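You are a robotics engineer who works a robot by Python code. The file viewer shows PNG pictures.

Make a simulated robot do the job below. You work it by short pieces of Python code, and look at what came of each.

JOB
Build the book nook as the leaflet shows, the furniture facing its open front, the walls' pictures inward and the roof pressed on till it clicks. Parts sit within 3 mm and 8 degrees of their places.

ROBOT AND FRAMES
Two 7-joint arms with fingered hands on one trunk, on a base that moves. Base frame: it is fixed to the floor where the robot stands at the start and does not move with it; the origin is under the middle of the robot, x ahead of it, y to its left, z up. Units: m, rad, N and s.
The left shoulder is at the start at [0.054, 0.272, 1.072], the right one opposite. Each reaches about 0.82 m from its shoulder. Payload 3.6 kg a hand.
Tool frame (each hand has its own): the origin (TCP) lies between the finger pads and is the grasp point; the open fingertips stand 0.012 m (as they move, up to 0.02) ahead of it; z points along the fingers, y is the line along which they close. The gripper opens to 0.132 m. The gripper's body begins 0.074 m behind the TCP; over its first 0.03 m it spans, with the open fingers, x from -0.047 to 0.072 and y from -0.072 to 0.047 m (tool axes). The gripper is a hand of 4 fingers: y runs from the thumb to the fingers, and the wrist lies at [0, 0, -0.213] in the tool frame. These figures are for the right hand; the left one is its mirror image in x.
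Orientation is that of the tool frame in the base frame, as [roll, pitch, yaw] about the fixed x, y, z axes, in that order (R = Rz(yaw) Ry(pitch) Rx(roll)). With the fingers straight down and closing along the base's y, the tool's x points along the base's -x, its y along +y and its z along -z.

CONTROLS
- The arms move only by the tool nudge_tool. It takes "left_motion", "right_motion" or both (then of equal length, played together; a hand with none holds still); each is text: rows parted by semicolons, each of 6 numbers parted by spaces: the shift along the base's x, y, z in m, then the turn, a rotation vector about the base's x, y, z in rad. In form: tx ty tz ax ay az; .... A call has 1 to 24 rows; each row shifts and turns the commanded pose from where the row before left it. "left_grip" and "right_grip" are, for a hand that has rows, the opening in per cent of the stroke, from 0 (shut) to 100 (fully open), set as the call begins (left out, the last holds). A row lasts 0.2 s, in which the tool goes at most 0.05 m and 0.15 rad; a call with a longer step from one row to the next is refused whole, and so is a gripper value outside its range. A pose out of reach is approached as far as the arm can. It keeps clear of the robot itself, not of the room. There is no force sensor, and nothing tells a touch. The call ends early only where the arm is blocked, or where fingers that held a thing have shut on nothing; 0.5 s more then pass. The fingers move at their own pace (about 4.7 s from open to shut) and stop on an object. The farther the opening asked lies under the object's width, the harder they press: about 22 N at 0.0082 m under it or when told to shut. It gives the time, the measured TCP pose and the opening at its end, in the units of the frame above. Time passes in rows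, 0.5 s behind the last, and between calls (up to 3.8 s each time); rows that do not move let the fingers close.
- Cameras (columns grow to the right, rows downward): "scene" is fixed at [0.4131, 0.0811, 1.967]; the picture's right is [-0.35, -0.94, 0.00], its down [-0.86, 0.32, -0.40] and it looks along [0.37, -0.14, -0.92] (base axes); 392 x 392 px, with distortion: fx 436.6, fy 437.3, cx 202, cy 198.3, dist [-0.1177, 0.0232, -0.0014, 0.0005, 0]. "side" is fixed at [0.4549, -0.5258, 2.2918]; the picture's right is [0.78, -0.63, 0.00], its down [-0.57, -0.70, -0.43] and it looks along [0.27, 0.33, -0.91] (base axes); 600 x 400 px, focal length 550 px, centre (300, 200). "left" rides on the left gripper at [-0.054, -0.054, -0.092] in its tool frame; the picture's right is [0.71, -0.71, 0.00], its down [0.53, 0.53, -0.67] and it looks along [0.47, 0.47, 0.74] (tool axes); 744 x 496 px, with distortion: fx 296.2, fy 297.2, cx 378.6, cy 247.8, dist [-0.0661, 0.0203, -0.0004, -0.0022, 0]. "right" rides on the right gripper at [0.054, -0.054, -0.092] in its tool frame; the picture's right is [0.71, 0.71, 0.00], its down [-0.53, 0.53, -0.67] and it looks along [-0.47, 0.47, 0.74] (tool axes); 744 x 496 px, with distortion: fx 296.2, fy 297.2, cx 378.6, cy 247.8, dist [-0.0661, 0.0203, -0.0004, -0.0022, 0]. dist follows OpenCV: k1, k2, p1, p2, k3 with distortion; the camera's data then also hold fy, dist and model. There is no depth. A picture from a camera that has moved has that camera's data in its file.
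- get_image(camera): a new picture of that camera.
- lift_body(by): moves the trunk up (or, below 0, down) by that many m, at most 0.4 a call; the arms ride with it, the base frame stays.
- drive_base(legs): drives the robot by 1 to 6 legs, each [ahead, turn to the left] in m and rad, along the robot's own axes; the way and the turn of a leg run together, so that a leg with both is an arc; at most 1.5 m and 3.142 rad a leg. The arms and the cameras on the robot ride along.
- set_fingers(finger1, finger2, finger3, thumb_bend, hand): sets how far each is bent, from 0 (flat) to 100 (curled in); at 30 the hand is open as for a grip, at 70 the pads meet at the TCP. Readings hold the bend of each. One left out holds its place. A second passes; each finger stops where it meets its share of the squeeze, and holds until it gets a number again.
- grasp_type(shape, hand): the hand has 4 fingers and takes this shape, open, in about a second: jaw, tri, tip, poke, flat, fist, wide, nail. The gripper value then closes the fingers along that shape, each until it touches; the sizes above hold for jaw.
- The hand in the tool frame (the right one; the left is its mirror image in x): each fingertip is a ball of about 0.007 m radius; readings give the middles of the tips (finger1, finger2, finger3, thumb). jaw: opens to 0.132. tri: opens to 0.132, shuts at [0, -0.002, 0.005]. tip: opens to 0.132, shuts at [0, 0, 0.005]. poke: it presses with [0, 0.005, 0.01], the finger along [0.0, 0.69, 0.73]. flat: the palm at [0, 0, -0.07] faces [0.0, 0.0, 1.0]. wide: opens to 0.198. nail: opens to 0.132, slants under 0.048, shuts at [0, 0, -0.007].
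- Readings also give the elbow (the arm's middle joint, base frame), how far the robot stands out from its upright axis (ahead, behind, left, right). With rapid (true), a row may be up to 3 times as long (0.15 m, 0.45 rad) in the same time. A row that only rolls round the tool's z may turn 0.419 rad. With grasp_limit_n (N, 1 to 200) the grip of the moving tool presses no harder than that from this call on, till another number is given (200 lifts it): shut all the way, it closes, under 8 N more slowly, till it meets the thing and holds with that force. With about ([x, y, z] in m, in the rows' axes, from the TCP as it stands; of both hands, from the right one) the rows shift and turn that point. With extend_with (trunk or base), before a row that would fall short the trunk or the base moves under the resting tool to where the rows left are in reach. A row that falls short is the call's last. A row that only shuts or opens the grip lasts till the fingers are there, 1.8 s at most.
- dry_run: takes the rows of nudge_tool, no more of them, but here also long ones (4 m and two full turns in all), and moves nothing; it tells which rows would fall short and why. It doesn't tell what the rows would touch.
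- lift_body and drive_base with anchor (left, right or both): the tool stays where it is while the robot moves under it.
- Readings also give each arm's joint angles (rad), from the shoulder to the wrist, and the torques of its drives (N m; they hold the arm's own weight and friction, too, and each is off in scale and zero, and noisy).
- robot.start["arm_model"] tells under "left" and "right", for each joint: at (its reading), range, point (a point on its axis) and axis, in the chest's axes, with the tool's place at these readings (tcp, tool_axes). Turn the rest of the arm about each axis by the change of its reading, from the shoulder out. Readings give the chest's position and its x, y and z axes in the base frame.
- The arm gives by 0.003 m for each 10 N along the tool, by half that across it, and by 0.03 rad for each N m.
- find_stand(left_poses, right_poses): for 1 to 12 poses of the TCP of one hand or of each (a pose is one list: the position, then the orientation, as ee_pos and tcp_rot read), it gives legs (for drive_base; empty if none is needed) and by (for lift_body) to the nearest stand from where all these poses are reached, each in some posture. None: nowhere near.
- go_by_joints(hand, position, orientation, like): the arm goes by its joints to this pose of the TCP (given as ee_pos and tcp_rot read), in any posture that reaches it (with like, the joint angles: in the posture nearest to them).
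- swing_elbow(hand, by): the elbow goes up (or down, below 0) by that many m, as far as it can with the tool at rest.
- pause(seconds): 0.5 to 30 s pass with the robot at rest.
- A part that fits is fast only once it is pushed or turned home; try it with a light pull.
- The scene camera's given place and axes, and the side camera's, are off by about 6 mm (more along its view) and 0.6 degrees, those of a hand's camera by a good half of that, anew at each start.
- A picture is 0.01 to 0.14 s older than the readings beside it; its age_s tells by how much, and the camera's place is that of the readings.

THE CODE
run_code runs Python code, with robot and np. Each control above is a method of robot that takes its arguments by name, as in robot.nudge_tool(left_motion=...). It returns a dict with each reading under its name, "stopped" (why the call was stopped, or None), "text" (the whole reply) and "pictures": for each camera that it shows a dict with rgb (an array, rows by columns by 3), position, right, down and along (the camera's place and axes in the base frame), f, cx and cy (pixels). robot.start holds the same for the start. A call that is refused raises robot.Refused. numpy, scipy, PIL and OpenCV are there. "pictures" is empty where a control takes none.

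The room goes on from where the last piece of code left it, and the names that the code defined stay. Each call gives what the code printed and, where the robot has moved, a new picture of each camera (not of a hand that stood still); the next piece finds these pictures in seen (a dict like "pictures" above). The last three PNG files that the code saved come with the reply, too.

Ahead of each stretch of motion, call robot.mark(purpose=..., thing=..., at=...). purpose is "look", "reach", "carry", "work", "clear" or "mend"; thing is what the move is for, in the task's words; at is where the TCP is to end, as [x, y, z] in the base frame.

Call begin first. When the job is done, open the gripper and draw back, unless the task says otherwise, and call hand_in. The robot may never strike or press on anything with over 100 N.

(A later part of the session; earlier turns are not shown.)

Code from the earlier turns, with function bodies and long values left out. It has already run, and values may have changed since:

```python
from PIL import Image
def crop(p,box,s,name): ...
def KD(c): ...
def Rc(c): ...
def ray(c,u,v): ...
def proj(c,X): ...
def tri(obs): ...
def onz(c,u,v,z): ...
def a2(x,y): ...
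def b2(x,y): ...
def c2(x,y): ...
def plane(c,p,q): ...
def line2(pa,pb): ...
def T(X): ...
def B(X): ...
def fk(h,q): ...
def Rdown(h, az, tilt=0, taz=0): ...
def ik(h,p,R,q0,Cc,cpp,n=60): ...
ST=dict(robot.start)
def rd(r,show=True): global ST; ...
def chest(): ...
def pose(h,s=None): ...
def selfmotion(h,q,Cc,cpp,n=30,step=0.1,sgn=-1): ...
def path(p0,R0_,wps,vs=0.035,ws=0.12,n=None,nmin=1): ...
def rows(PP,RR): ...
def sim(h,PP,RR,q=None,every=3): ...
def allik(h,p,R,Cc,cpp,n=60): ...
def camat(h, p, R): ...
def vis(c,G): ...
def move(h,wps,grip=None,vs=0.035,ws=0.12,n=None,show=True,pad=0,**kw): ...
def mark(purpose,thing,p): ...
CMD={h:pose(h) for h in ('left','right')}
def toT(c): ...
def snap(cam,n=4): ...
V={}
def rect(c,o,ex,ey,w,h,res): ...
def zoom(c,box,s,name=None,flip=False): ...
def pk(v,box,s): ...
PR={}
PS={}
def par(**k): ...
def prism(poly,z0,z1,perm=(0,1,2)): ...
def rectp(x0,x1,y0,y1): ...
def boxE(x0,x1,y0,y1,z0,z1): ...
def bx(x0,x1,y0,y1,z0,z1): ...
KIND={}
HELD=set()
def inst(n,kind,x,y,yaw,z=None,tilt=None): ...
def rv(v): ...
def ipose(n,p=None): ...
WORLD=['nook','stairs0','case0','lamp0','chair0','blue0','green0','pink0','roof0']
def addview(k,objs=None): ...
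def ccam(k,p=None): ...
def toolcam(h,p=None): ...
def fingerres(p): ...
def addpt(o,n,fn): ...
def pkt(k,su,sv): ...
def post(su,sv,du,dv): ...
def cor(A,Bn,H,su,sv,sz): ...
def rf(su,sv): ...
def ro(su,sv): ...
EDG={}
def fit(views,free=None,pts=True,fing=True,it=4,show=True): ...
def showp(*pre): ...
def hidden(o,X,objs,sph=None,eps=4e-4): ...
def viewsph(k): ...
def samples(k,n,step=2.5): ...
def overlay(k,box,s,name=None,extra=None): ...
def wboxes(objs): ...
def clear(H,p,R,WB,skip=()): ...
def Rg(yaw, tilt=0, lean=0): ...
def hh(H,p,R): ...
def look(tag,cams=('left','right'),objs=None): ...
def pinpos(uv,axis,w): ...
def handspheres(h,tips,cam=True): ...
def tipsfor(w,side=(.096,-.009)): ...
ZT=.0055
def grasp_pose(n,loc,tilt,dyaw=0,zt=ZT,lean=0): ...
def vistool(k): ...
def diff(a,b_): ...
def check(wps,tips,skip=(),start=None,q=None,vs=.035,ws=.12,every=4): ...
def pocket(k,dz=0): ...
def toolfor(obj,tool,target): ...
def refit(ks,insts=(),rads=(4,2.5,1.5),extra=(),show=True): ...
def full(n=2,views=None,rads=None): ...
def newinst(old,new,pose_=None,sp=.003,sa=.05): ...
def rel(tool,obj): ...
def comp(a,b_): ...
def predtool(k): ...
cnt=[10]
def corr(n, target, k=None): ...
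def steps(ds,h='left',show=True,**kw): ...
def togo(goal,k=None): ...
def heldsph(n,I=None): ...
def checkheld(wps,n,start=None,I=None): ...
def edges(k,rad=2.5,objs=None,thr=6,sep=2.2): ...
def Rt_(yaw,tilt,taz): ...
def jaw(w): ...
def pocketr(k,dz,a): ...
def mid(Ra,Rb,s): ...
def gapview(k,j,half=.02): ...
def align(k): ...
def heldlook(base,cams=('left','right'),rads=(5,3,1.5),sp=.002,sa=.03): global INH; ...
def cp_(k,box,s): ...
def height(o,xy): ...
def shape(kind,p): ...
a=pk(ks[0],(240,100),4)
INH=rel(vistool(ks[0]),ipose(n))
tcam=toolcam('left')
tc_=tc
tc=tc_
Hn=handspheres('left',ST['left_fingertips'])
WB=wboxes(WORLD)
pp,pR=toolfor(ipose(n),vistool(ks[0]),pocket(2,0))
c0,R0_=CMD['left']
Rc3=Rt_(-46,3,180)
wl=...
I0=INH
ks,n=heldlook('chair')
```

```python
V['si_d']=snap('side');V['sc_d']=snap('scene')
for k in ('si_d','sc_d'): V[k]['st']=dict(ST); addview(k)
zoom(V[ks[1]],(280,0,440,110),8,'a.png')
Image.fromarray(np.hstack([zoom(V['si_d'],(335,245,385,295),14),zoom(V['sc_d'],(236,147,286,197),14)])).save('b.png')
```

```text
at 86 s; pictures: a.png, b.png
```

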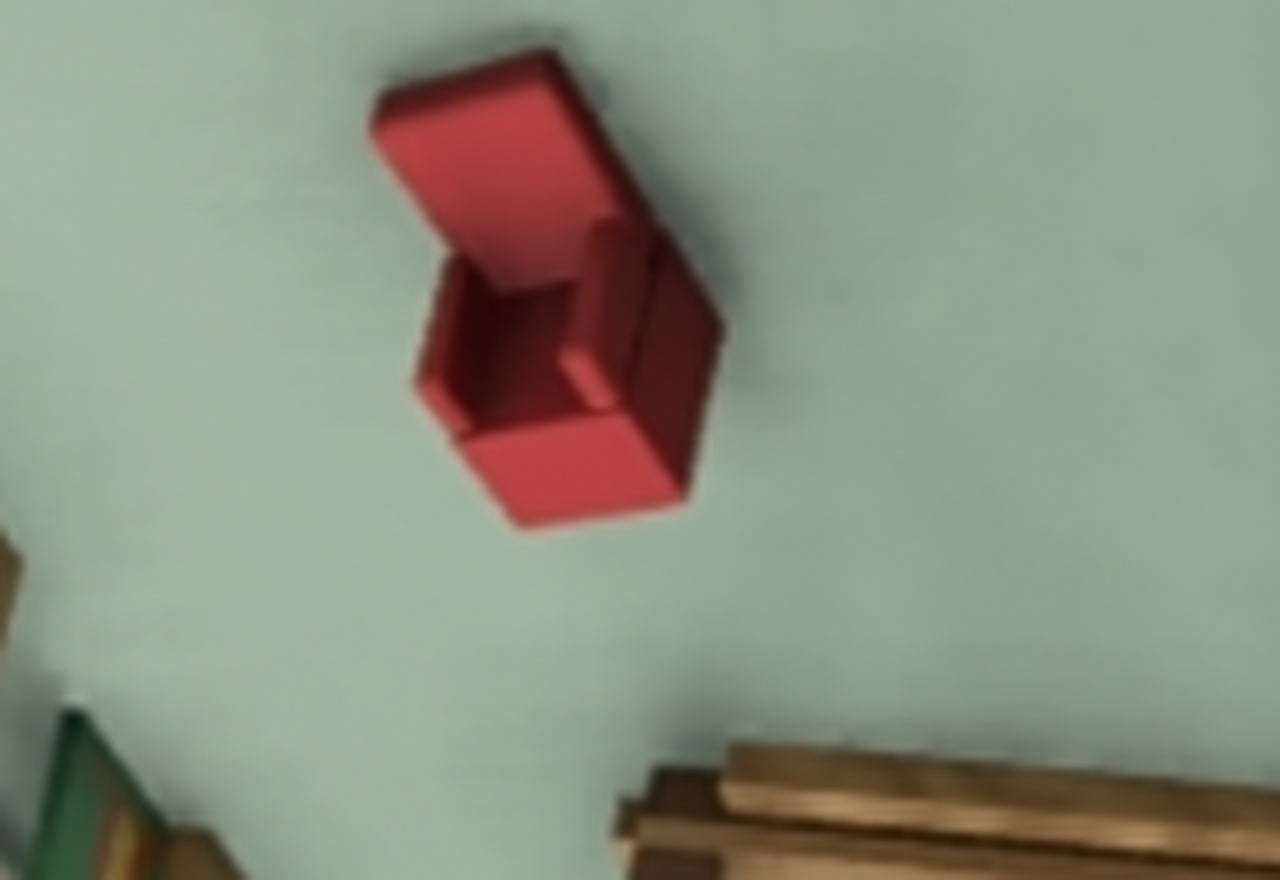

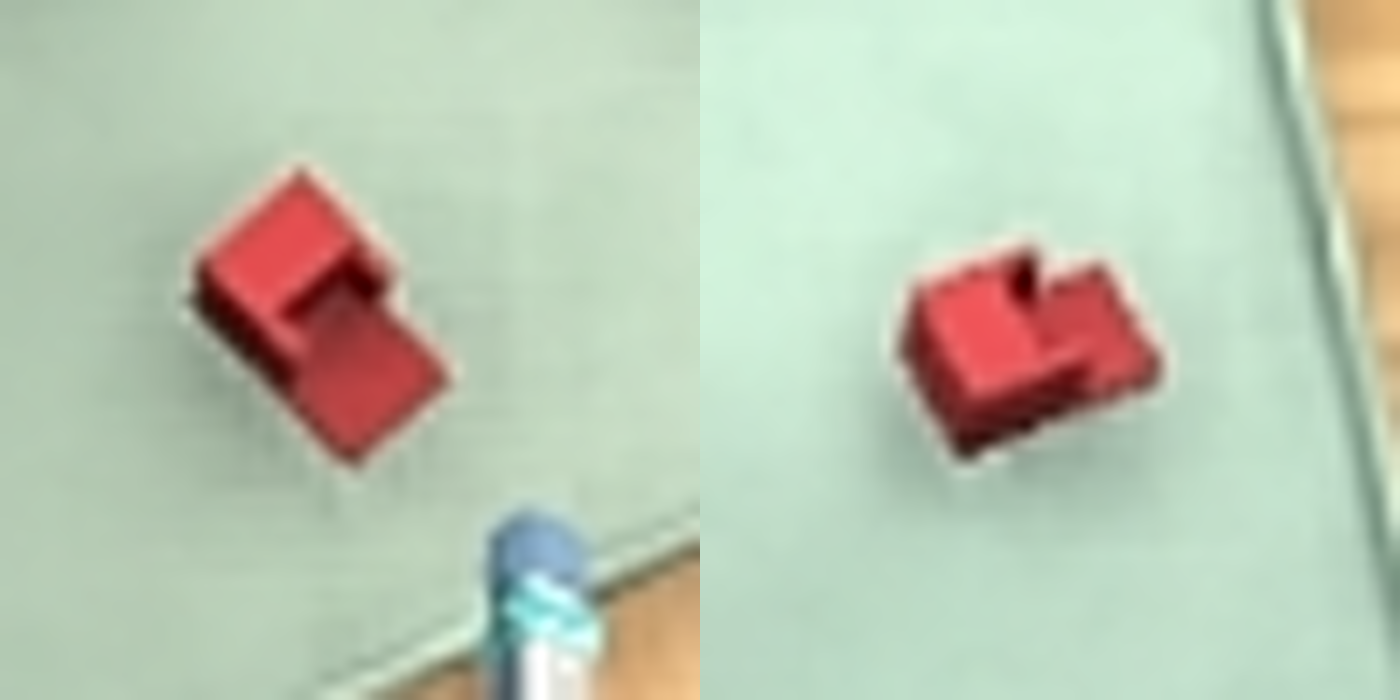

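```python
for k_,v in dict(cD=.0277,cW=.0277,cs=.018).items(): PR[k_]=v;PS[k_]=(v,.0001)
def lying(x,y,az):
    z=np.array([np.cos(az),np.sin(az),0]); X=np.array([0,0,-1.]); return np.array([x,y,PR['ztray']+PR['cD']/2]),np.array([X,np.cross(z,X),z]).T
a=cp_(ks[1],(280,0),8); h=PR['ztray']+.0277
A_,B_=onz(*a(522,532),h),onz(*a(690,500),h); print(A_,B_,np.linalg.norm(A_-B_),onz(*a(727,325),PR['ztray']))
az=np.arctan2(*(A_-B_)[1::-1])-np.pi/2; print(np.degrees(az))
newinst(n,'chairL',lying(*((A_+B_)/2)[:2],az),sp=.002,sa=.02)
kk=[ks[1],'si_d','sc_d']
for k in kk: V[k]['objs']=list(WORLD)
refit(kk,['chairL'],rads=(2,1.5)); tL,RL=ipose('chairL'); print(tL,RL)
tL,RL=lying(tL[0],tL[1],np.arctan2(RL[1,2],RL[0,2]))
def chairgrip(t,R,al,sgn,P_=(-.0095,0,.0205)):
    al=np.radians(al); z=-np.array([-np.cos(al),0,np.sin(al)]); y=np.array([0,sgn,0.]); Rt=R@np.array([np.cross(y,z),y,z]).T
    return t+R@P_-ZT*Rt[:,2],Rt
Cc,cpp=chest()
def simR(wps,start=None,q=None,tips=None,skip=(),every=4):
    PP,RR=path(*(start or CMD['right']),wps,.015,.07); q=np.array(ST['right_joint angles'] if q is None else q); WB=wboxes(WORLD); H=handspheres('right',tips or ST['right_fingertips'])
    for i,(p,R) in enumerate(zip(PP,RR)):
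        q,e,E=ik('right',p,R,q,Cc,cpp)
        if i%every==0 or i==len(PP)-1: print('  ',i,p.round(3),'el',E.round(3),'wr',(p-0.213*R[:,2]).round(3),q.round(2),'ERR %.3f'%e if e>2e-3 else '',clear(H,p,R,WB,skip)[:2])
    return q
for sgn in (1,-1):
    gp,gR=chairgrip(tL,RL,45,sgn); print(sgn,gR[:,0],gR[:,1])
    rA,rB=.008,.02; tp=[[rA if gR[2,0]<0 else rB,0,ZT],[0,.027,ZT],[-(rB if gR[2,0]<0 else rA),0,ZT],[0,-.027,ZT]]
    q=simR([(gp-.05*gR[:,2],gR),(gp,gR)],tips=tp)
```

```text
[ 0.914  -0.0277  0.8951] [ 0.8877 -0.0362  0.8951] 0.02764363519771988 [ 0.8883 -0.0349  0.8674]
-71.98923016764712
{'ri_39': (491, 0.19), 'si_d': (152, 0.18), 'sc_d': (125, 0.27)}
ri_39 t0=-0.0(0.4) r0=-0.0(0.0) t1=0.1(0.3) r1=0.0(0.0) t2=-0.1(0.4) r2=-0.0(0.0)
si_d 
sc_d 
chairL x=901.5(0.3) y=-30.9(0.5) z=880.9(0.5) w=-72.7(0.6) a=87.2(0.6) b=27.1(0.9)
[ 0.9015 -0.0309  0.8809] [[-0.007   0.9549  0.2969]
 [ 0.0214  0.297  -0.9546]
 [-0.9997 -0.0003 -0.0226]]
1 [-0.21    0.6752  0.7071] [0.9549 0.297  0.    ]
   0 [ 0.806 -0.199  1.101] el [ 0.581 -0.456  1.047] wr [ 0.751 -0.34   1.251] [ 0.3   0.43 -0.13  2.31 -2.05  1.7   1.75]  [(0.1714, 5, 'shelf'), (0.2101, 0, 'tray')]
   4 [ 0.837 -0.197  1.095] el [ 0.61  -0.44   1.056] wr [ 0.79  -0.331  1.254] [ 0.4   0.39 -0.13  2.17 -2.07  1.76  1.94]  [(0.132, 5, 'shelf'), (0.2041, 3, 'tray')]
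   8 [ 0.864 -0.191  1.083] el [ 0.634 -0.421  1.063] wr [ 0.83  -0.319  1.25 ] [ 0.48  0.34 -0.14  2.01 -2.11  1.81  2.14]  [(0.0931, 5, 'shelf'), (0.1895, 3, 'tray')]
   12 [ 0.885 -0.181  1.066] el [ 0.65  -0.4    1.068] wr [ 0.864 -0.305  1.238] [ 0.54  0.28 -0.15  1.85 -2.15  1.84  2.33]  [(0.0608, 5, 'shelf'), (0.1713, 3, 'tray')]
   16 [ 0.9   -0.168  1.044] el [ 0.66  -0.378  1.071] wr [ 0.894 -0.291  1.218] [ 0.58  0.21 -0.14  1.7  -2.19  1.85  2.5 ]  [(0.0397, 5, 'shelf'), (0.1476, 1, 'pink0')]
   20 [ 0.91  -0.152  1.019] el [ 0.667 -0.356  1.074] wr [ 0.919 -0.276  1.192] [ 0.61  0.15 -0.13  1.53 -2.23  1.84  2.67]  [(0.0372, 5, 'shelf'), (0.1223, 1, 'pink0')]
   24 [ 0.916 -0.133  0.991] el [ 0.672 -0.335  1.077] wr [ 0.939 -0.262  1.159] [ 0.64  0.08 -0.1   1.36 -2.27  1.81  2.84]  [(0.0553, 5, 'shelf'), (0.0929, 1, 'pink0')]
   28 [ 0.918 -0.112  0.962] el [ 0.676 -0.315  1.081] wr [ 0.954 -0.247  1.122] [ 0.67  0.02 -0.06  1.18 -2.29  1.76  2.99]  [(0.0743, 2, 'chairL'), (0.0744, 1, 'pink0')]
   32 [ 0.919 -0.089  0.931] el [ 0.676 -0.257  1.093] wr [ 0.964 -0.232  1.082] [ 0.73 -0.19  0.31  0.98 -2.64  1.78  3.  ]  [(0.0377, 2, 'chairL'), (0.0469, 2, 'tray')]
   36 [ 0.909 -0.054  0.895] el [ 0.672 -0.245  1.095] wr [ 0.953 -0.198  1.045] [ 0.74 -0.23  0.3   0.84 -2.66  1.63  2.97]  [(0.0011, 2, 'chairL'), (0.0107, 2, 'tray')]
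-1 [ 0.21   -0.6752 -0.7071] [-0.9549 -0.297   0.    ]
   0 [ 0.806 -0.199  1.101] el [ 0.581 -0.456  1.047] wr [ 0.751 -0.34   1.251] [ 0.3   0.43 -0.13  2.31 -2.05  1.7   1.75]  [(0.1714, 5, 'shelf'), (0.2132, 3, 'tray')]
   4 [ 0.854 -0.18   1.061] el [ 0.605 -0.447  1.055] wr [ 0.821 -0.33   1.208] [ 0.38  0.41 -0.21  2.   -1.99  1.58  1.35]  [(0.1106, 5, 'shelf'), (0.1752, 3, 'tray')]
   8 [ 0.891 -0.153  1.017] el [ 0.638 -0.426  1.067] wr [ 0.884 -0.308  1.163] [ 0.5   0.37 -0.3   1.67 -1.92  1.51  0.94]  [(0.0819, 5, 'shelf'), (0.1334, 0, 'tray')]
   12 [ 0.912 -0.122  0.974] el [ 0.671 -0.395  1.083] wr [ 0.932 -0.276  1.121] [ 0.62  0.3  -0.39  1.34 -1.87  1.47  0.53]  [(0.0883, 0, 'chairL'), (0.0901, 0, 'tray')]
   16 [ 0.919 -0.089  0.931] el [ 0.7   -0.352  1.105] wr [ 0.963 -0.233  1.082] [ 0.76  0.19 -0.47  0.99 -1.85  1.45  0.14]  [(0.0383, 0, 'chairL'), (0.0474, 0, 'tray')]
   20 [ 0.909 -0.054  0.895] el [ 0.698 -0.321  1.102] wr [ 0.953 -0.198  1.045] [ 0.77  0.1  -0.5   0.84 -1.88  1.36  0.06]  [(0.0011, 0, 'chairL'), (0.0107, 0, 'tray')]
at 86 s; pictures: none, as the robot has not moved
```

```python
PC=(-.0095,0,.022)
gp,gR=chairgrip(tL,RL,45,-1,PC)
mark('mend','armchair',gp)
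r=rd(robot.set_fingers(hand='right',finger1=69,finger2=56,finger3=62,thumb_bend=56),False); print(ST['right_bend'])
r=move('right',[(gp-.07*gR[:,2],gR),(gp-.028*gR[:,2],gR)],n=15,grasp_limit_n=9); print(ST['right_fingertips'])
ks=look('m1',('right','left')); align(ks[0]); refit(ks,['chairL']); print('vis-cmd',diff(vistool(ks[0]),CMD['right']),'vis-read',diff(vistool(ks[0]),pose('right')))
p,R=vistool(ks[0]); overlay(ks[0],(220,80,540,340),4,'a.png',extra=np.array(ST['right_fingertips'])@R.T+p);
```

```text
[55.0, 48.0, 55.0, 56.0]
t 91.2 stopped None
  left [0.8203 0.1537 0.9084] y [0.096 0.991 0.088] z [ 0.059  0.083 -0.995] w 0.0308 [61.0, 60.0, 60.0, 61.0] el [0.775 0.319 1.343] q [1.574, 0.691, -2.162, 1.878, -1.843, 0.794, -0.07]
  right [ 0.9142 -0.0742  0.9141] y [-0.956 -0.295  0.003] z [-0.211  0.675 -0.707] w 0.0162 [69.0, 56.0, 62.0, 56.0] el [ 0.699 -0.336  1.105] q [0.764, 0.152, -0.49, 0.925, -1.861, 1.41, 0.105]
  err mm [-0.8  0.3 -0.3] deg [-0.02  0.19 -0.14]
[[0.0087, -0.0001, 0.0059], [0.0003, 0.03, 0.0053], [-0.0201, 0.0002, 0.0051], [0.0007, -0.0305, 0.0051]]
{'ri_m1': (435, 0.18), 'le_m1': (615, 0.25)}
ri_m1 t0=0.7(0.1) r0=0.0(0.0) t1=0.4(0.1) r1=-0.0(0.0) t2=-0.4(0.3) r2=-0.0(0.0)
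le_m1 t0=-0.5(0.0) r0=-0.0(0.0) t1=-0.7(0.0) r1=-0.0(0.0) t2=0.1(0.0) r2=-0.1(0.0)
chairL x=900.7(0.3) y=-31.5(0.4) z=881.0(0.2) w=-72.4(0.4) a=86.0(0.4) b=27.8(0.4)
vis-cmd (array([-2.8, -0.5,  0.2]), array([-0.14,  0.24, -0.04])) vis-read (array([ 0.8, -1.3, -0. ]), array([-0.  ,  0.15,  0.02]))
vis-cmd (array([-0.1,  0.8, -0.2]), array([ 0.01,  0.27, -0.09])) vis-read (array([0.7, 0.5, 0.1]), array([0.03, 0.09, 0.06]))
at 91 s; pictures: scene, right, side, a.png
```

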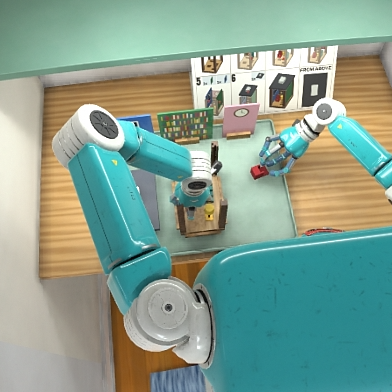

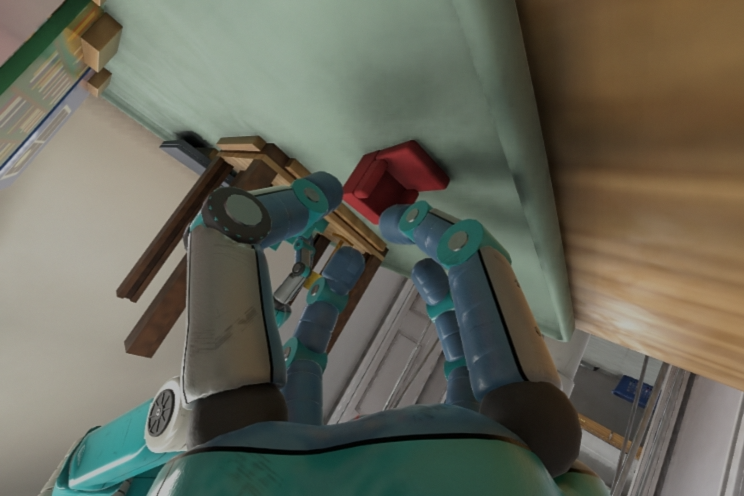

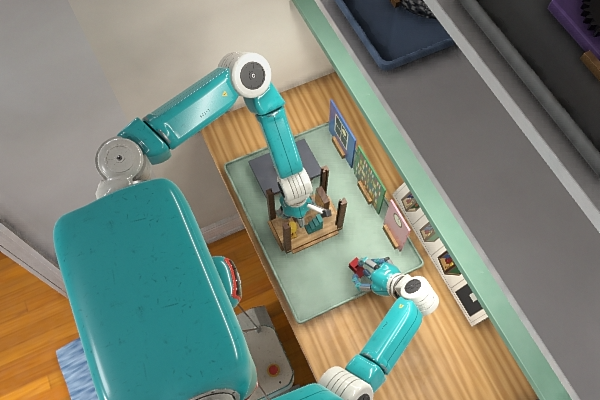

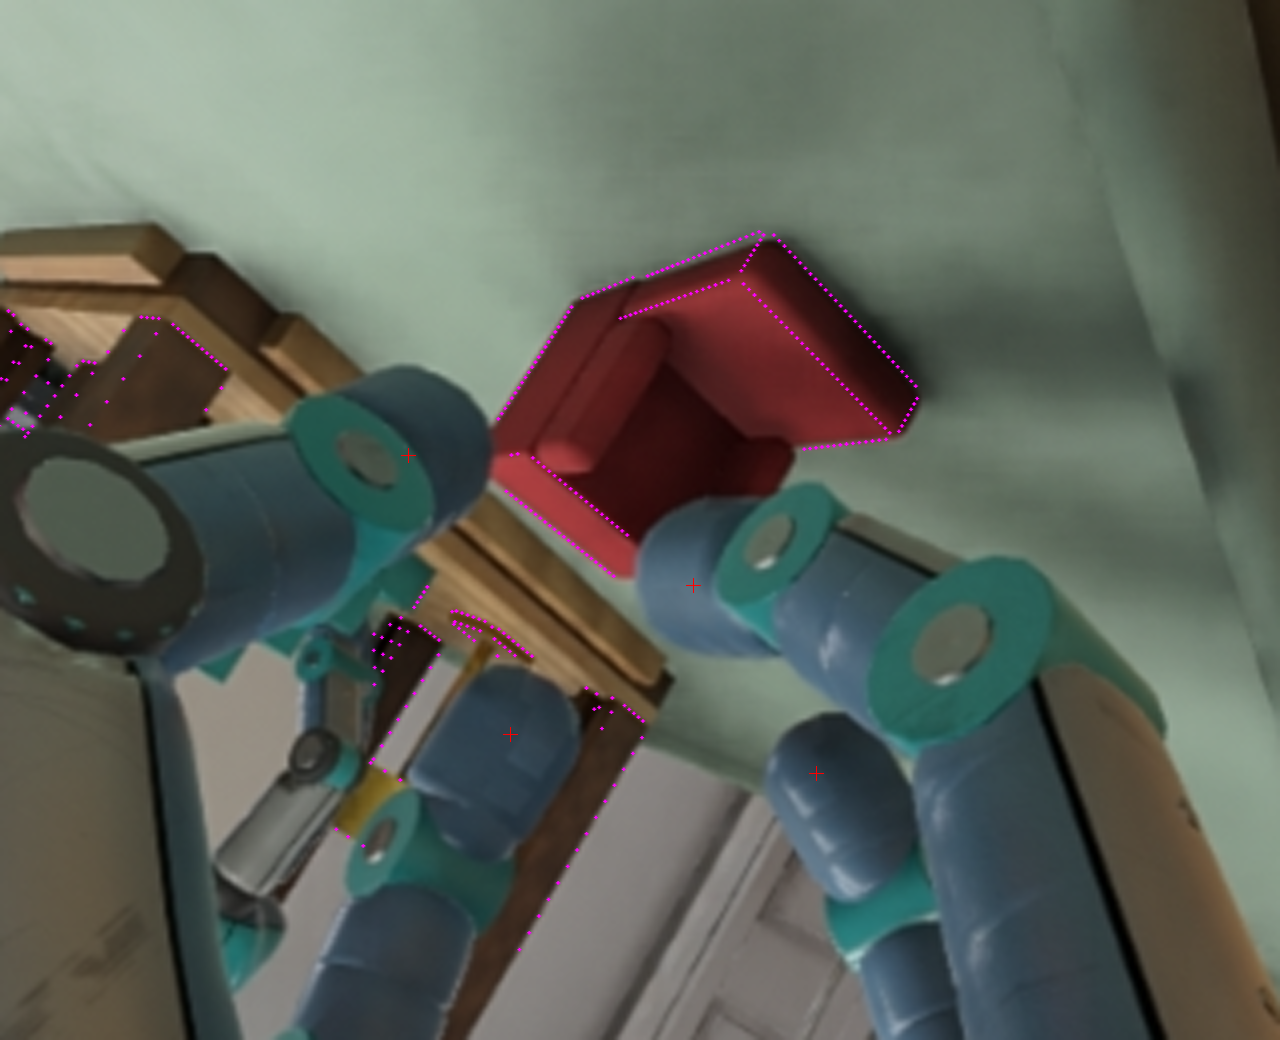

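```python
tL,RL=ipose('chairL'); tL,RL=lying(tL[0],tL[1],np.arctan2(RL[1,2],RL[0,2])); gp,gR=chairgrip(tL,RL,45,-1,PC)
r=move('right',[(gp+[0,-.0005,0],gR)],vs=.01)
r=rd(robot.set_fingers(hand='right',finger2=65,thumb_bend=63),False); print(ST['right_bend'],ST['right_fingertips'])
INH=rel((gp,gR),(tL,RL))
def newinst(old,new,pose_=None,sp=.003,sa=.05):
    t,R=pose_ or ipose(old); KIND[new]=KIND[old]
    ax=np.cross([0,0,1],R[:,2]); s=np.linalg.norm(ax); ax=ax/max(s,1e-12)*np.arctan2(s,R[2,2]); Rz=rv(ax).T@R
    par(**{new+'_x':(t[0],sp),new+'_y':(t[1],sp),new+'_z':(t[2],sp),new+'_w':(np.arctan2(Rz[1,0],Rz[0,0]),sa),new+'_a':(ax[0],sa),new+'_b':(ax[1],sa)})
    if old in WORLD: WORLD[WORLD.index(old)]=new
ks,n=heldlook('chair',('right',)); print('tips in chair',(np.array(ST['right_fingertips'])-INH[0])@INH[1])
overlay(ks[0],(220,80,540,340),4,'a.png');
```

```text
t 92.4 stopped None
  left [0.8202 0.1537 0.9084] y [0.096 0.991 0.088] z [ 0.059  0.083 -0.995] w 0.0308 [61.0, 60.0, 60.0, 61.0] el [0.775 0.319 1.343] q [1.574, 0.691, -2.162, 1.878, -1.843, 0.794, -0.07]
  right [ 0.909  -0.0571  0.8946] y [-0.953 -0.304  0.005] z [-0.218  0.673 -0.707] w 0.0162 [69.0, 56.0, 62.0, 56.0] el [ 0.698 -0.323  1.1  ] q [0.773, 0.106, -0.51, 0.843, -1.866, 1.363, 0.059]
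  err mm [ 0.4 -0.5 -0. ] deg [-0.05  0.26 -0.23]
[69.0, 61.0, 62.0, 63.0] [[0.0087, -0.0001, 0.0059], [-0.0007, 0.0207, 0.0074], [-0.0201, 0.0002, 0.0051], [0.0003, -0.019, 0.006]]
{'ri_40': (454, 0.18)}
ri_40 t0=0.5(0.1) r0=0.1(0.0) t1=1.5(0.1) r1=0.1(0.0) t2=-0.3(0.2) r2=0.0(0.0)
chair40 x=898.8(0.3) y=-31.3(0.5) z=881.1(0.2) w=-75.1(0.6) a=87.7(0.5) b=25.1(0.6)
in-hand change (array([-1.2,  1.4,  2. ]), array([ 0.65, -1.2 ,  1.74]))
tips in chair [[-0.0043  0.0023  0.03  ]
 [-0.0094 -0.0187  0.0228]
 [-0.0248  0.0012  0.0097]
 [-0.0103  0.021   0.0233]]
at 94 s; pictures: scene, right, side, a.png
```

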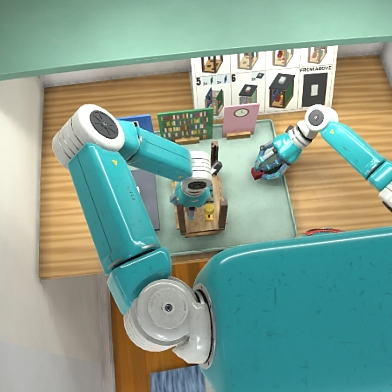

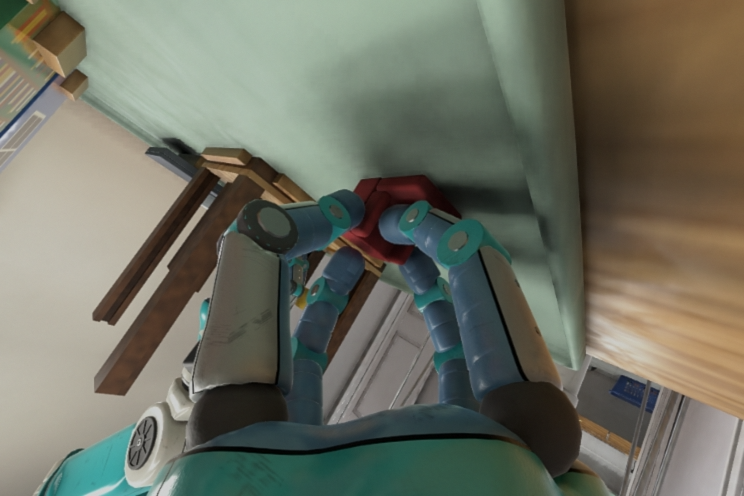

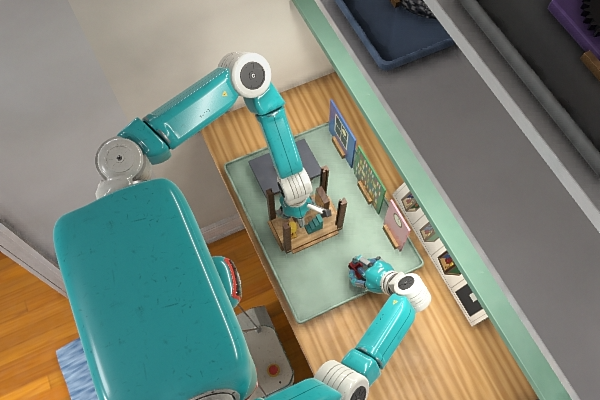

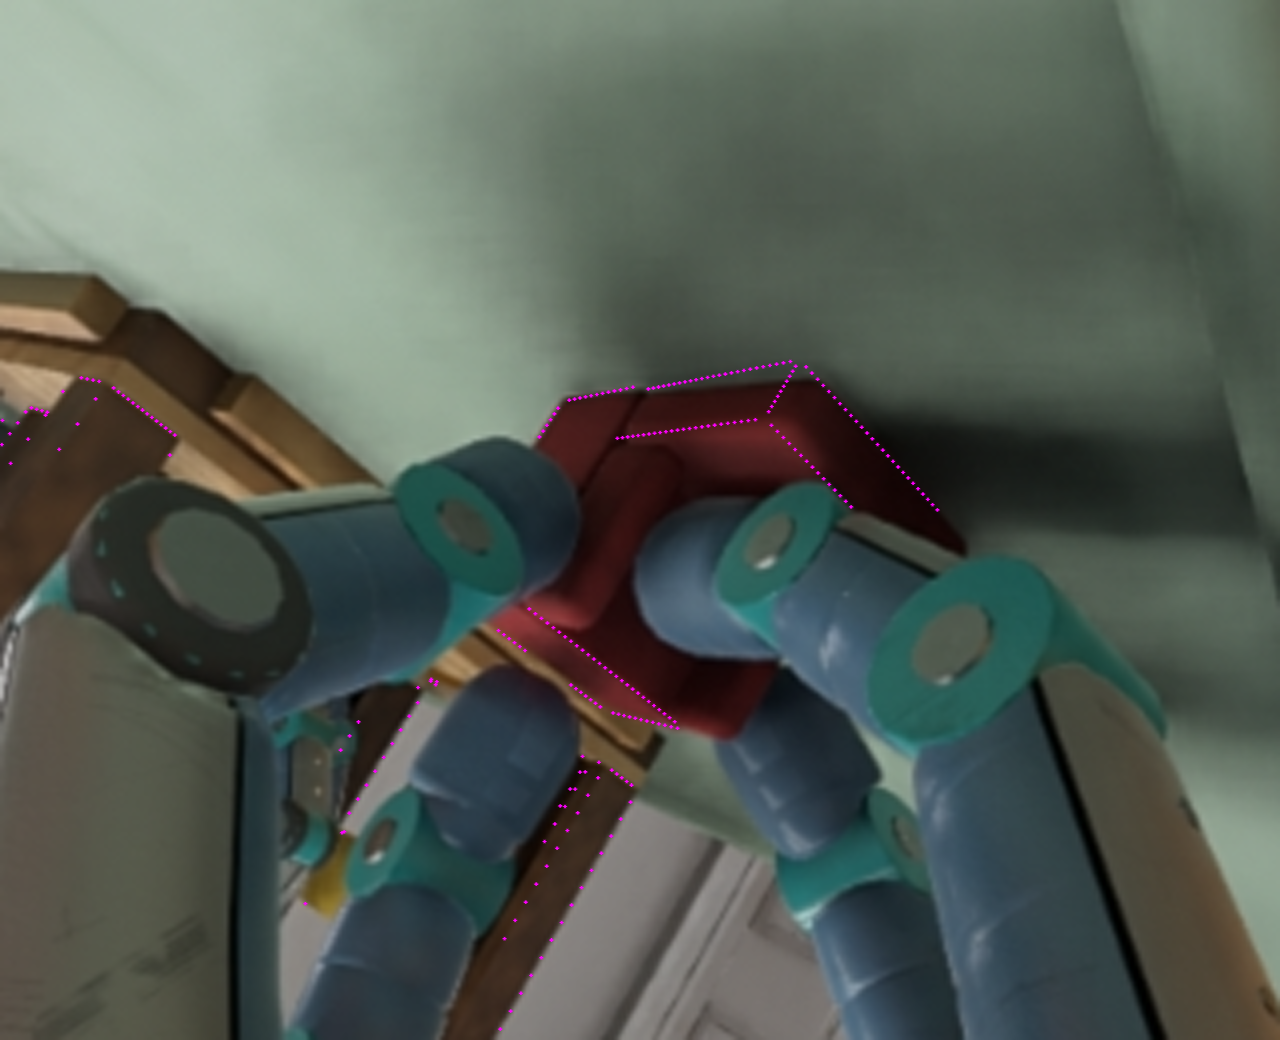

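```python
newinst(n,n,ipose(n),.004,.15)
a=pk(ks[0],(220,80),4)
addpt(a(563,400),n,cor('cD','cW','cs',1,1,0));addpt(a(645,388),n,cor('cD','cW','cs',1,1,1));addpt(a(812,378),n,cor('cD','cW','cH',.96,.96,1));addpt(a(968,548),n,cor('cD','cW','cH',.96,-.96,1));addpt(a(737,742),n,cor('cD','cW','ch',-.96,-.96,1))
fit(ks,free=[m for m in PR if m.startswith(n+'_')],fing=False,it=1); EDG[ks[0]].pop(n); fit(ks,free=[m for m in PR if m.startswith(n+'_')],fing=False,it=6)
refit(ks,[n],rads=(2,1.5)); PTS=[]
INH=rel(vistool(ks[0]),ipose(n)); print(ipose(n),'tips in chair',(np.array(ST['right_fingertips'])-INH[0])@INH[1])
overlay(ks[0],(300,140,500,300),5,'a.png')
def tool_for(obj,I=None):
    I=I or INH; R=obj[1]@I[1].T; return obj[0]-R@I[0],R
c0,R0_=CMD['right']
for yw in (0,20,40):
    tgt=(np.array([.875,-.04,PR['ztray']+.003]),rv([0,0,np.radians(yw)])@rv([0,np.radians(2),0])); pp,pR=tool_for(tgt)
    wr=[(c0+[0,0,.022],R0_),((c0+pp)/2+[0,0,.03],mid(R0_,pR,.5)),(pp+[0,0,.015],pR),(pp,pR)]
    print(yw); q=simR(wr,skip=(n,),every=5)
```

```text
{'ri_40': (464, 0.18)}
{'ri_40': (380, 0.15)}
{'ri_40': (472, 0.17)}
ri_40 t0=0.5(0.1) r0=0.1(0.0) t1=1.5(0.1) r1=0.1(0.0) t2=-0.3(0.2) r2=0.0(0.0)
chair40 x=899.3(0.3) y=-31.6(0.4) z=881.0(0.2) w=-77.1(0.5) a=88.4(0.3) b=20.1(0.5)
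(array([ 0.8993, -0.0316,  0.881 ]), array([[-0.0009,  0.975 ,  0.222 ],
       [ 0.0109,  0.222 , -0.975 ],
       [-0.9999,  0.0015, -0.0109]])) tips in chair [[-0.004   0.0036  0.0294]
 [-0.0096 -0.0177  0.0234]
 [-0.0247  0.0018  0.0095]
 [-0.0096  0.022   0.0218]]
0
   0 [ 0.909 -0.057  0.895] el [ 0.699 -0.323  1.104] wr [ 0.955 -0.2    1.045] [ 0.78  0.1  -0.51  0.83 -1.87  1.36  0.05]  [(0.0099, 0, 'tray'), (0.0654, 3, 'pink0')]
   5 [ 0.907 -0.056  0.921] el [ 0.703 -0.334  1.107] wr [ 0.945 -0.176  1.092] [ 0.79  0.15 -0.59  1.04 -1.97  1.41  0.13]  [(0.0369, 0, 'tray'), (0.0618, 6, 'pink0')]
   10 [ 0.898 -0.052  0.925] el [ 0.707 -0.337  1.112] wr [ 0.914 -0.134  1.121] [ 0.81  0.17 -0.75  1.22 -2.14  1.43  0.15]  [(0.0401, 1, 'tray'), (0.0413, 6, 'pink0')]
   15 [ 0.887 -0.047  0.926] el [ 0.712 -0.335  1.117] wr [ 0.869 -0.093  1.134] [ 0.85  0.19 -0.91  1.37 -2.33  1.47  0.16]  [(0.0402, 1, 'tray'), (0.0527, 6, 'pink0')]
   20 [ 0.878 -0.043  0.926] el [ 0.716 -0.33   1.123] wr [ 0.819 -0.059  1.13 ] [ 0.89  0.18 -1.09  1.48 -2.53  1.51  0.16]  [(0.0405, 1, 'tray'), (0.0683, 3, 'nook')]
   25 [ 0.867 -0.039  0.922] el [ 0.72  -0.319  1.128] wr [ 0.765 -0.034  1.109] [ 0.93  0.16 -1.29  1.55 -2.73  1.55  0.16]  [(0.034, 2, 'tray'), (0.0489, 6, 'nook')]
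   30 [ 0.862 -0.037  0.914] el [ 0.732 -0.302  1.147] wr [ 0.719 -0.023  1.071] [ 1.03  0.13 -1.56  1.56 -2.86  1.57  0.21]  [(0.0226, 2, 'tray'), (0.0434, 5, 'nook')]
   32 [ 0.862 -0.037  0.898] el [ 0.733 -0.295  1.15 ] wr [ 0.715 -0.023  1.052] [ 1.05  0.11 -1.64  1.51 -2.86  1.53  0.26]  [(0.0063, 2, 'tray'), (0.0408, 5, 'nook')]
20
   0 [ 0.909 -0.057  0.895] el [ 0.699 -0.323  1.104] wr [ 0.955 -0.2    1.045] [ 0.78  0.1  -0.51  0.83 -1.87  1.36  0.05]  [(0.0099, 0, 'tray'), (0.0654, 3, 'pink0')]
   5 [ 0.907 -0.056  0.921] el [ 0.702 -0.334  1.106] wr [ 0.947 -0.181  1.089] [ 0.78  0.15 -0.58  1.03 -1.94  1.41  0.08]  [(0.0365, 0, 'tray'), (0.0615, 6, 'pink0')]
   10 [ 0.899 -0.054  0.925] el [ 0.704 -0.342  1.108] wr [ 0.92  -0.149  1.114] [ 0.79  0.18 -0.71  1.2  -2.09  1.41  0.03]  [(0.039, 1, 'tray'), (0.0405, 6, 'pink0')]
   15 [ 0.89  -0.05   0.926] el [ 0.705 -0.349  1.11 ] wr [ 0.88  -0.119  1.128] [ 0.8   0.22 -0.85  1.37 -2.25  1.41 -0.01]  [(0.0388, 1, 'tray'), (0.0478, 6, 'pink0')]
   20 [ 0.881 -0.048  0.926] el [ 0.707 -0.355  1.113] wr [ 0.836 -0.096  1.129] [ 0.82  0.25 -1.    1.52 -2.43  1.4  -0.06]  [(0.039, 1, 'tray'), (0.0767, 3, 'nook')]
   25 [ 0.871 -0.045  0.924] el [ 0.709 -0.359  1.116] wr [ 0.787 -0.08   1.117] [ 0.84  0.27 -1.17  1.63 -2.64  1.39 -0.1 ]  [(0.0378, 2, 'tray'), (0.0642, 6, 'nook')]
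   30 [ 0.863 -0.042  0.919] el [ 0.713 -0.361  1.121] wr [ 0.743 -0.075  1.092] [ 0.87  0.29 -1.35  1.71 -2.86  1.37 -0.14]  [(0.0291, 2, 'tray'), (0.0719, 6, 'nook')]
   35 [ 0.861 -0.041  0.898] el [ 0.762 -0.324  1.199] wr [ 0.719 -0.079  1.052] [ 1.22  0.25 -1.85  1.68 -2.86  1.24  0.24]  [(0.0063, 2, 'tray'), (0.0533, 6, 'nook')]
40
   0 [ 0.909 -0.057  0.895] el [ 0.699 -0.323  1.104] wr [ 0.955 -0.2    1.045] [ 0.78  0.1  -0.51  0.83 -1.87  1.36  0.05]  [(0.0099, 0, 'tray'), (0.0654, 3, 'pink0')]
   5 [ 0.907 -0.056  0.921] el [ 0.702 -0.334  1.106] wr [ 0.949 -0.185  1.085] [ 0.78  0.15 -0.57  1.01 -1.92  1.4   0.04]  [(0.0362, 0, 'tray'), (0.0614, 6, 'pink0')]
   10 [ 0.901 -0.055  0.924] el [ 0.702 -0.344  1.106] wr [ 0.926 -0.162  1.107] [ 0.78  0.19 -0.68  1.18 -2.03  1.39 -0.08]  [(0.038, 1, 'tray'), (0.0399, 6, 'pink0')]
   15 [ 0.892 -0.053  0.926] el [ 0.7   -0.356  1.105] wr [ 0.893 -0.141  1.12 ] [ 0.77  0.23 -0.79  1.34 -2.16  1.37 -0.18]  [(0.0375, 1, 'tray'), (0.0426, 6, 'pink0')]
   20 [ 0.884 -0.051  0.926] el [ 0.699 -0.368  1.105] wr [ 0.856 -0.126  1.124] [ 0.77  0.28 -0.91  1.49 -2.31  1.32 -0.29]  [(0.0374, 1, 'tray'), (0.0757, 6, 'pink0')]
   25 [ 0.876 -0.049  0.925] el [ 0.697 -0.382  1.106] wr [ 0.816 -0.118  1.118] [ 0.77  0.32 -1.04  1.63 -2.48  1.27 -0.39]  [(0.0381, 1, 'tray'), (0.0781, 6, 'nook')]
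   30 [ 0.868 -0.047  0.922] el [ 0.695 -0.395  1.107] wr [ 0.778 -0.118  1.102] [ 0.77  0.37 -1.17  1.73 -2.68  1.19 -0.49]  [(0.0334, 2, 'tray'), (0.0812, 6, 'nook')]
   35 [ 0.863 -0.046  0.916] el [ 0.738 -0.4    1.168] wr [ 0.748 -0.126  1.076] [ 1.02  0.45 -1.57  1.78 -2.86  1.01 -0.28]  [(0.0245, 2, 'tray'), (0.0705, 6, 'nook')]
   38 [ 0.863 -0.046  0.898] el [ 0.777 -0.361  1.247] wr [ 0.741 -0.13   1.052] [ 1.13  0.46 -1.71  1.74 -2.86  0.96 -0.22] ERR 0.032 [(0.0063, 2, 'tray'), (0.067, 6, 'nook')]
at 94 s; pictures: a.png
```

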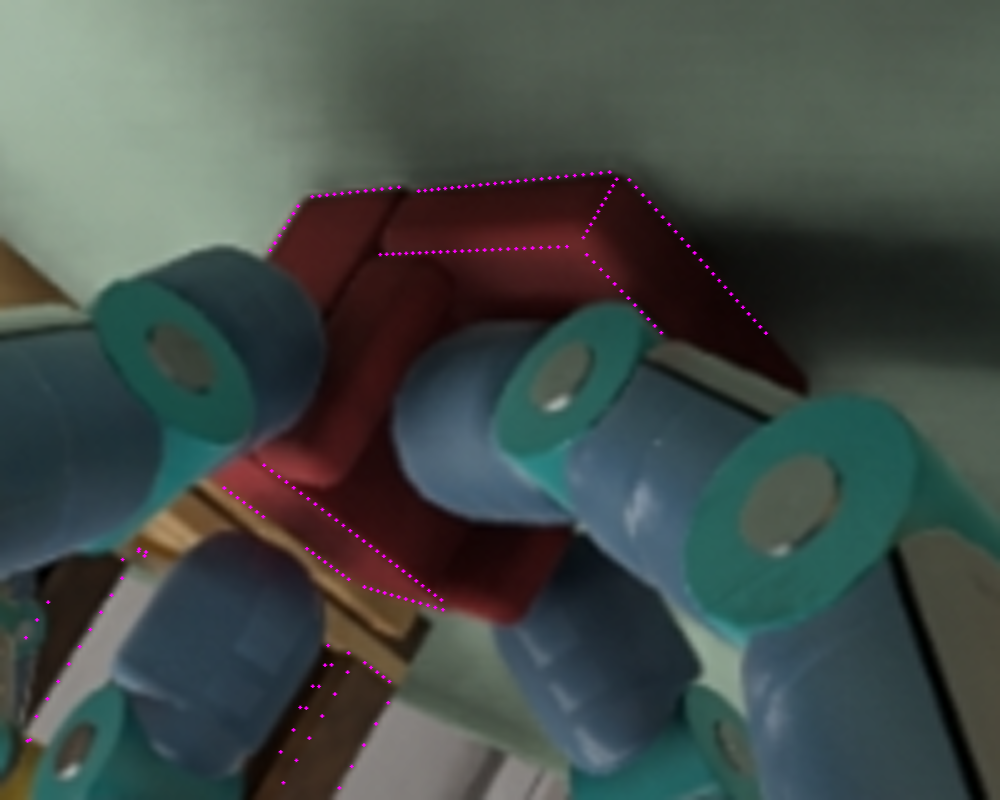

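```python
tgt=(np.array([.89,-.06,PR['ztray']+.0045]),rv([0,0,np.radians(-15)])@rv([0,np.radians(7),0])); pp,pR=tool_for(tgt)
wr=[(c0+[0,0,.02],R0_),((c0+pp)/2+[0,0,.028],mid(R0_,pR,.5)),(pp+[0,0,.012],pR),(pp,pR)]
q=simR(wr,skip=(n,),every=5)
PP,RR=path(c0,R0_,wr,.015,.11); d=robot.dry_run(right_motion=';'.join(rows(PP,RR)))['text']; print(len(PP),d)
Hc=heldsph(n); print([round(float((Hc[:,:3]@R.T+p)[:,2].min()-PR['ztray']),3) for p,R in zip(PP,RR)])
if 'every row' in d:
    mark('mend','armchair',pp)
    r=move('right',wr,vs=.015,ws=.11); print(ST['right_fingertips'])
    ks,n=heldlook('chair',('right',)); print(ipose(n),(heldsph(n,ipose(n))[:,2].min()-PR['ztray']))
    overlay(ks[0],(260,100,540,320),4,'a.png')
```

```text
0 [ 0.909 -0.057  0.895] el [ 0.699 -0.323  1.104] wr [ 0.955 -0.2    1.045] [ 0.78  0.1  -0.51  0.83 -1.87  1.36  0.05]  [(0.0099, 0, 'tray'), (0.0654, 3, 'pink0')]
   5 [ 0.907 -0.056  0.92 ] el [ 0.705 -0.332  1.11 ] wr [ 0.946 -0.173  1.094] [ 0.8   0.15 -0.6   1.03 -1.98  1.42  0.15]  [(0.036, 0, 'tray'), (0.0618, 6, 'pink0')]
   10 [ 0.901 -0.056  0.925] el [ 0.713 -0.332  1.118] wr [ 0.918 -0.128  1.124] [ 0.84  0.17 -0.76  1.19 -2.15  1.46  0.2 ]  [(0.0404, 1, 'tray'), (0.0407, 6, 'pink0')]
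   15 [ 0.894 -0.055  0.926] el [ 0.719 -0.325  1.127] wr [ 0.877 -0.083  1.136] [ 0.89  0.17 -0.93  1.31 -2.34  1.52  0.22]  [(0.0409, 1, 'tray'), (0.0449, 6, 'pink0')]
   20 [ 0.887 -0.055  0.924] el [ 0.724 -0.314  1.134] wr [ 0.829 -0.044  1.129] [ 0.94  0.15 -1.12  1.39 -2.52  1.58  0.24]  [(0.0397, 2, 'tray'), (0.0741, 3, 'nook')]
   25 [ 0.881 -0.054  0.918] el [ 0.726 -0.298  1.139] wr [ 0.78  -0.016  1.102] [ 0.98  0.11 -1.32  1.42 -2.7   1.64  0.24]  [(0.0294, 2, 'tray'), (0.0459, 5, 'nook')]
   29 [ 0.88  -0.054  0.901] el [ 0.721 -0.285  1.135] wr [ 0.756 -0.006  1.067] [ 0.99  0.06 -1.45  1.37 -2.81  1.63  0.23]  [(0.0099, 2, 'tray'), (0.0207, 5, 'nook')]
20 every row is in reach
right fingertips at the last pose, as now bent (base frame): [[0.851, -0.266, 0.903], [0.835, -0.283, 0.897], [0.83, -0.257, 0.885], [0.854, -0.247, 0.895]]
[-0.001, 0.01, 0.019, 0.019, 0.019, 0.018, 0.018, 0.017, 0.017, 0.017, 0.016, 0.016, 0.016, 0.016, 0.016, 0.016, 0.016, 0.015, 0.012, 0.003]
t 97.9 stopped None
  left [0.8203 0.1537 0.9084] y [0.096 0.991 0.088] z [ 0.059  0.083 -0.995] w 0.0308 [61.0, 60.0, 60.0, 61.0] el [0.775 0.319 1.343] q [1.574, 0.691, -2.162, 1.878, -1.843, 0.794, -0.07]
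  right [ 0.8791 -0.0537  0.9005] y [-0.254 -0.963  0.089] z [ 0.587 -0.226 -0.778] w 0.0051 [69.0, 62.0, 62.0, 63.0] el [ 0.748 -0.271  1.185] q [1.189, 0.065, -1.674, 1.372, -2.564, 1.531, 0.433]
  err mm [-1.4  0.2 -0.2] deg [-0.26 -0.08  0.06]
[[0.0087, -0.0001, 0.0059], [-0.0003, 0.0194, 0.0072], [-0.0201, 0.0002, 0.0051], [0.0002, -0.0173, 0.0069]]
Traceback (most recent call last):
  File "code79", line 10, in <module>
    ks,n=heldlook('chair',('right',)); print(ipose(n),(heldsph(n,ipose(n))[:,2].min()-PR['ztray']))
         ~~~~~~~~^^^^^^^^^^^^^^^^^^^^
  File "code60", line 29, in heldlook
    HELD.add(new); align(ks[0]); HELD.discard(new)
                   ~~~~~^^^^^^^
  File "code60", line 13, in align
    X=np.vstack(X);N=np.vstack(N);cc=ccam(k);best=(-1,None)
ValueError: need at least one array to concatenate
at 98 s; pictures: scene, right, side
```

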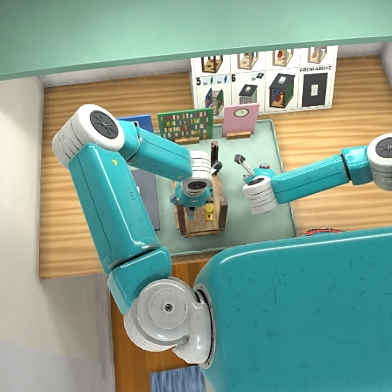

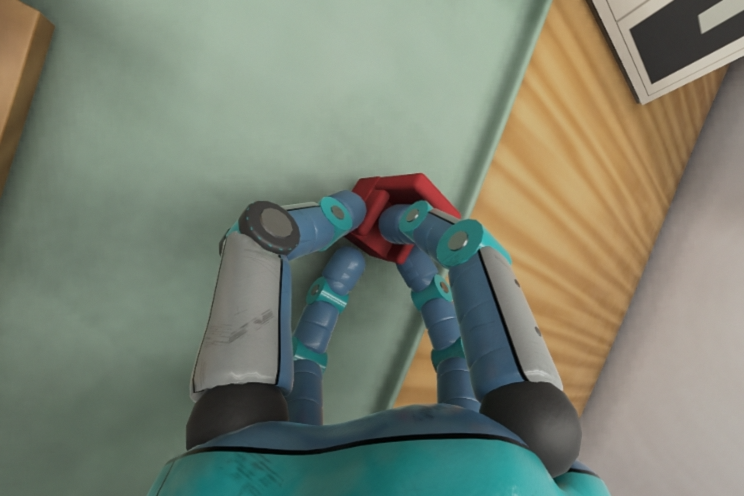

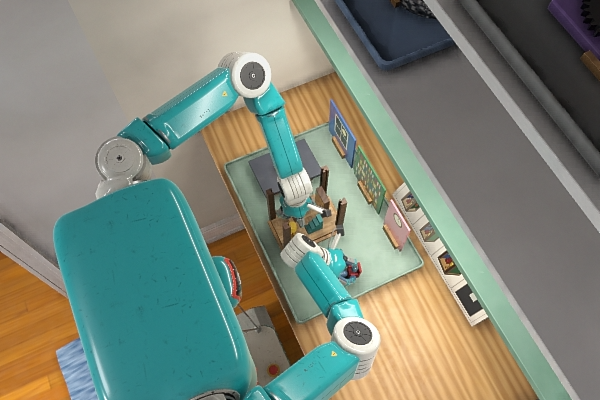

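```python
HELD.clear(); n=[m for m in WORLD if m.startswith('chair')][0]; ks=[f'ri_{cnt[0]}']
refit(ks,[n],rads=(3,2,1.5)); low=heldsph(n,ipose(n))[:,2].min()-PR['ztray']; print(ipose(n),low)
r=steps([[0,0,-float(np.clip(low,.001,.004))-.0003]],h='right')
r=rd(robot.set_fingers(hand='right',finger2=55,thumb_bend=56),False); print(ST['right_bend'],ST['right_fingertips'])
OBS=V['ri_2']['cmd']; OBS=(OBS[0]+[.025,.0,0],OBS[1]); c0,R0_=CMD['right']
wr=[(c0-.02*R0_[:,2]+[0,0,.012],R0_),(c0+[-.025,-.03,.08],mid(R0_,OBS[1],.15)),OBS]
q=simR(wr,every=2)
```

```text
{'ri_41': (113, 0.23)}
ri_41 t0=-0.0(0.7) r0=-0.0(0.1) t1=-0.1(0.7) r1=0.0(0.1) t2=-0.1(0.7) r2=-0.0(0.1)
chair41 x=889.4(0.7) y=-60.0(0.7) z=872.1(0.7) w=-14.2(0.3) a=1.0(0.3) b=6.3(0.3)
(array([ 0.8894, -0.06  ,  0.8721]), array([[ 0.9634,  0.2445,  0.1096],
       [-0.2442,  0.9696, -0.0167],
       [-0.1104, -0.0107,  0.9938]])) 0.0030969090690987633
t 98.3 None [ 0.8801 -0.0542  0.8952] err (array([-0.3, -0.2, -2.1]), array([-0.21, -0.04,  0.09])) w 0.005 [69.0, 62.0, 62.0, 63.0] tq [11.77, 0.34, 3.03, 2.57, -0.45, 0.29, -0.07]
[69.0, 58.0, 62.0, 56.0] [[0.0087, -0.0001, 0.0059], [-0.0004, 0.0278, 0.0049], [-0.0201, 0.0002, 0.0051], [-0.0002, -0.0296, 0.0058]]
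   0 [ 0.88  -0.054  0.897] el [ 0.747 -0.27   1.182] wr [ 0.756 -0.006  1.063] [ 1.18  0.06 -1.68  1.36 -2.57  1.52  0.43]  [(-0.0006, 0, 'chair41'), (0.0065, 2, 'tray')]
   2 [ 0.871 -0.05   0.92 ] el [ 0.752 -0.271  1.192] wr [ 0.746 -0.002  1.086] [ 1.21  0.08 -1.65  1.44 -2.54  1.59  0.45]  [(0.0128, 0, 'chair41'), (0.0249, 5, 'nook')]
   4 [ 0.864 -0.055  0.942] el [ 0.757 -0.285  1.198] wr [ 0.748 -0.008  1.115] [ 1.22  0.13 -1.57  1.53 -2.5   1.64  0.51]  [(0.0314, 0, 'chair41'), (0.0476, 5, 'nook')]
   6 [ 0.859 -0.07   0.962] el [ 0.762 -0.31   1.202] wr [ 0.755 -0.027  1.143] [ 1.21  0.21 -1.49  1.64 -2.45  1.68  0.59]  [(0.045, 3, 'chair41'), (0.073, 2, 'tray')]
   8 [ 0.855 -0.084  0.977] el [ 0.763 -0.333  1.203] wr [ 0.763 -0.046  1.166] [ 1.18  0.28 -1.41  1.71 -2.4   1.71  0.66]  [(0.0578, 3, 'chair41'), (0.0893, 2, 'tray')]
   10 [ 0.853 -0.094  0.99 ] el [ 0.762 -0.351  1.201] wr [ 0.772 -0.062  1.184] [ 1.16  0.33 -1.34  1.77 -2.35  1.72  0.73]  [(0.0692, 3, 'chair41'), (0.1028, 2, 'tray')]
   12 [ 0.85  -0.103  1.002] el [ 0.759 -0.369  1.199] wr [ 0.78  -0.081  1.201] [ 1.13  0.38 -1.26  1.82 -2.31  1.73  0.8 ]  [(0.0818, 3, 'chair41'), (0.1163, 2, 'tray')]
   14 [ 0.848 -0.113  1.013] el [ 0.755 -0.387  1.196] wr [ 0.787 -0.1    1.217] [ 1.09  0.43 -1.18  1.86 -2.26  1.73  0.87]  [(0.0954, 3, 'chair41'), (0.1289, 1, 'tray')]
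   16 [ 0.845 -0.122  1.024] el [ 0.75  -0.404  1.192] wr [ 0.794 -0.12   1.231] [ 1.06  0.48 -1.1   1.9  -2.21  1.73  0.94]  [(0.1093, 3, 'chair41'), (0.129, 6, 'shelf')]
   18 [ 0.843 -0.131  1.035] el [ 0.743 -0.42   1.188] wr [ 0.8   -0.142  1.244] [ 1.02  0.52 -1.03  1.94 -2.16  1.73  1.01]  [(0.1231, 3, 'chair41'), (0.1237, 5, 'shelf')]
   20 [ 0.841 -0.14   1.046] el [ 0.735 -0.435  1.183] wr [ 0.804 -0.163  1.254] [ 0.97  0.56 -0.95  1.98 -2.12  1.72  1.09]  [(0.1183, 5, 'shelf'), (0.1367, 3, 'chair41')]
   22 [ 0.839 -0.148  1.055] el [ 0.727 -0.45   1.178] wr [ 0.807 -0.185  1.262] [ 0.93  0.59 -0.87  2.01 -2.07  1.7   1.16]  [(0.1148, 5, 'shelf'), (0.1497, 3, 'chair41')]
   24 [ 0.837 -0.156  1.064] el [ 0.716 -0.464  1.172] wr [ 0.809 -0.207  1.269] [ 0.88  0.63 -0.8   2.04 -2.03  1.68  1.23]  [(0.1131, 5, 'shelf'), (0.1619, 3, 'chair41')]
   26 [ 0.836 -0.163  1.072] el [ 0.705 -0.476  1.166] wr [ 0.809 -0.229  1.273] [ 0.83  0.66 -0.73  2.06 -1.99  1.66  1.31]  [(0.1127, 5, 'shelf'), (0.1733, 3, 'chair41')]
   28 [ 0.834 -0.17   1.08 ] el [ 0.693 -0.488  1.159] wr [ 0.808 -0.249  1.276] [ 0.78  0.68 -0.65  2.09 -1.96  1.63  1.39]  [(0.1138, 5, 'shelf'), (0.1836, 3, 'chair41')]
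   30 [ 0.833 -0.177  1.086] el [ 0.68  -0.498  1.151] wr [ 0.806 -0.269  1.276] [ 0.72  0.7  -0.59  2.11 -1.93  1.59  1.46]  [(0.1163, 5, 'shelf'), (0.1928, 3, 'chair41')]
   32 [ 0.832 -0.183  1.091] el [ 0.666 -0.506  1.142] wr [ 0.802 -0.288  1.274] [ 0.66  0.71 -0.52  2.14 -1.91  1.56  1.54]  [(0.1202, 5, 'shelf'), (0.2007, 3, 'chair41')]
   34 [ 0.831 -0.188  1.096] el [ 0.651 -0.513  1.133] wr [ 0.796 -0.304  1.271] [ 0.6   0.72 -0.46  2.16 -1.9   1.52  1.62]  [(0.1255, 5, 'shelf'), (0.2072, 3, 'chair41')]
   36 [ 0.831 -0.193  1.099] el [ 0.635 -0.518  1.123] wr [ 0.79  -0.319  1.265] [ 0.54  0.72 -0.4   2.18 -1.9   1.47  1.7 ]  [(0.132, 5, 'shelf'), (0.2122, 3, 'chair41')]
   38 [ 0.831 -0.197  1.1  ] el [ 0.619 -0.521  1.112] wr [ 0.782 -0.332  1.258] [ 0.47  0.72 -0.35  2.21 -1.91  1.43  1.78]  [(0.1398, 5, 'shelf'), (0.2132, 3, 'tray')]
   40 [ 0.831 -0.199  1.101] el [ 0.606 -0.522  1.104] wr [ 0.776 -0.34   1.251] [ 0.42  0.71 -0.32  2.22 -1.92  1.39  1.84]  [(0.1464, 5, 'shelf'), (0.2121, 3, 'tray')]
at 100 s; pictures: scene, right, side
```

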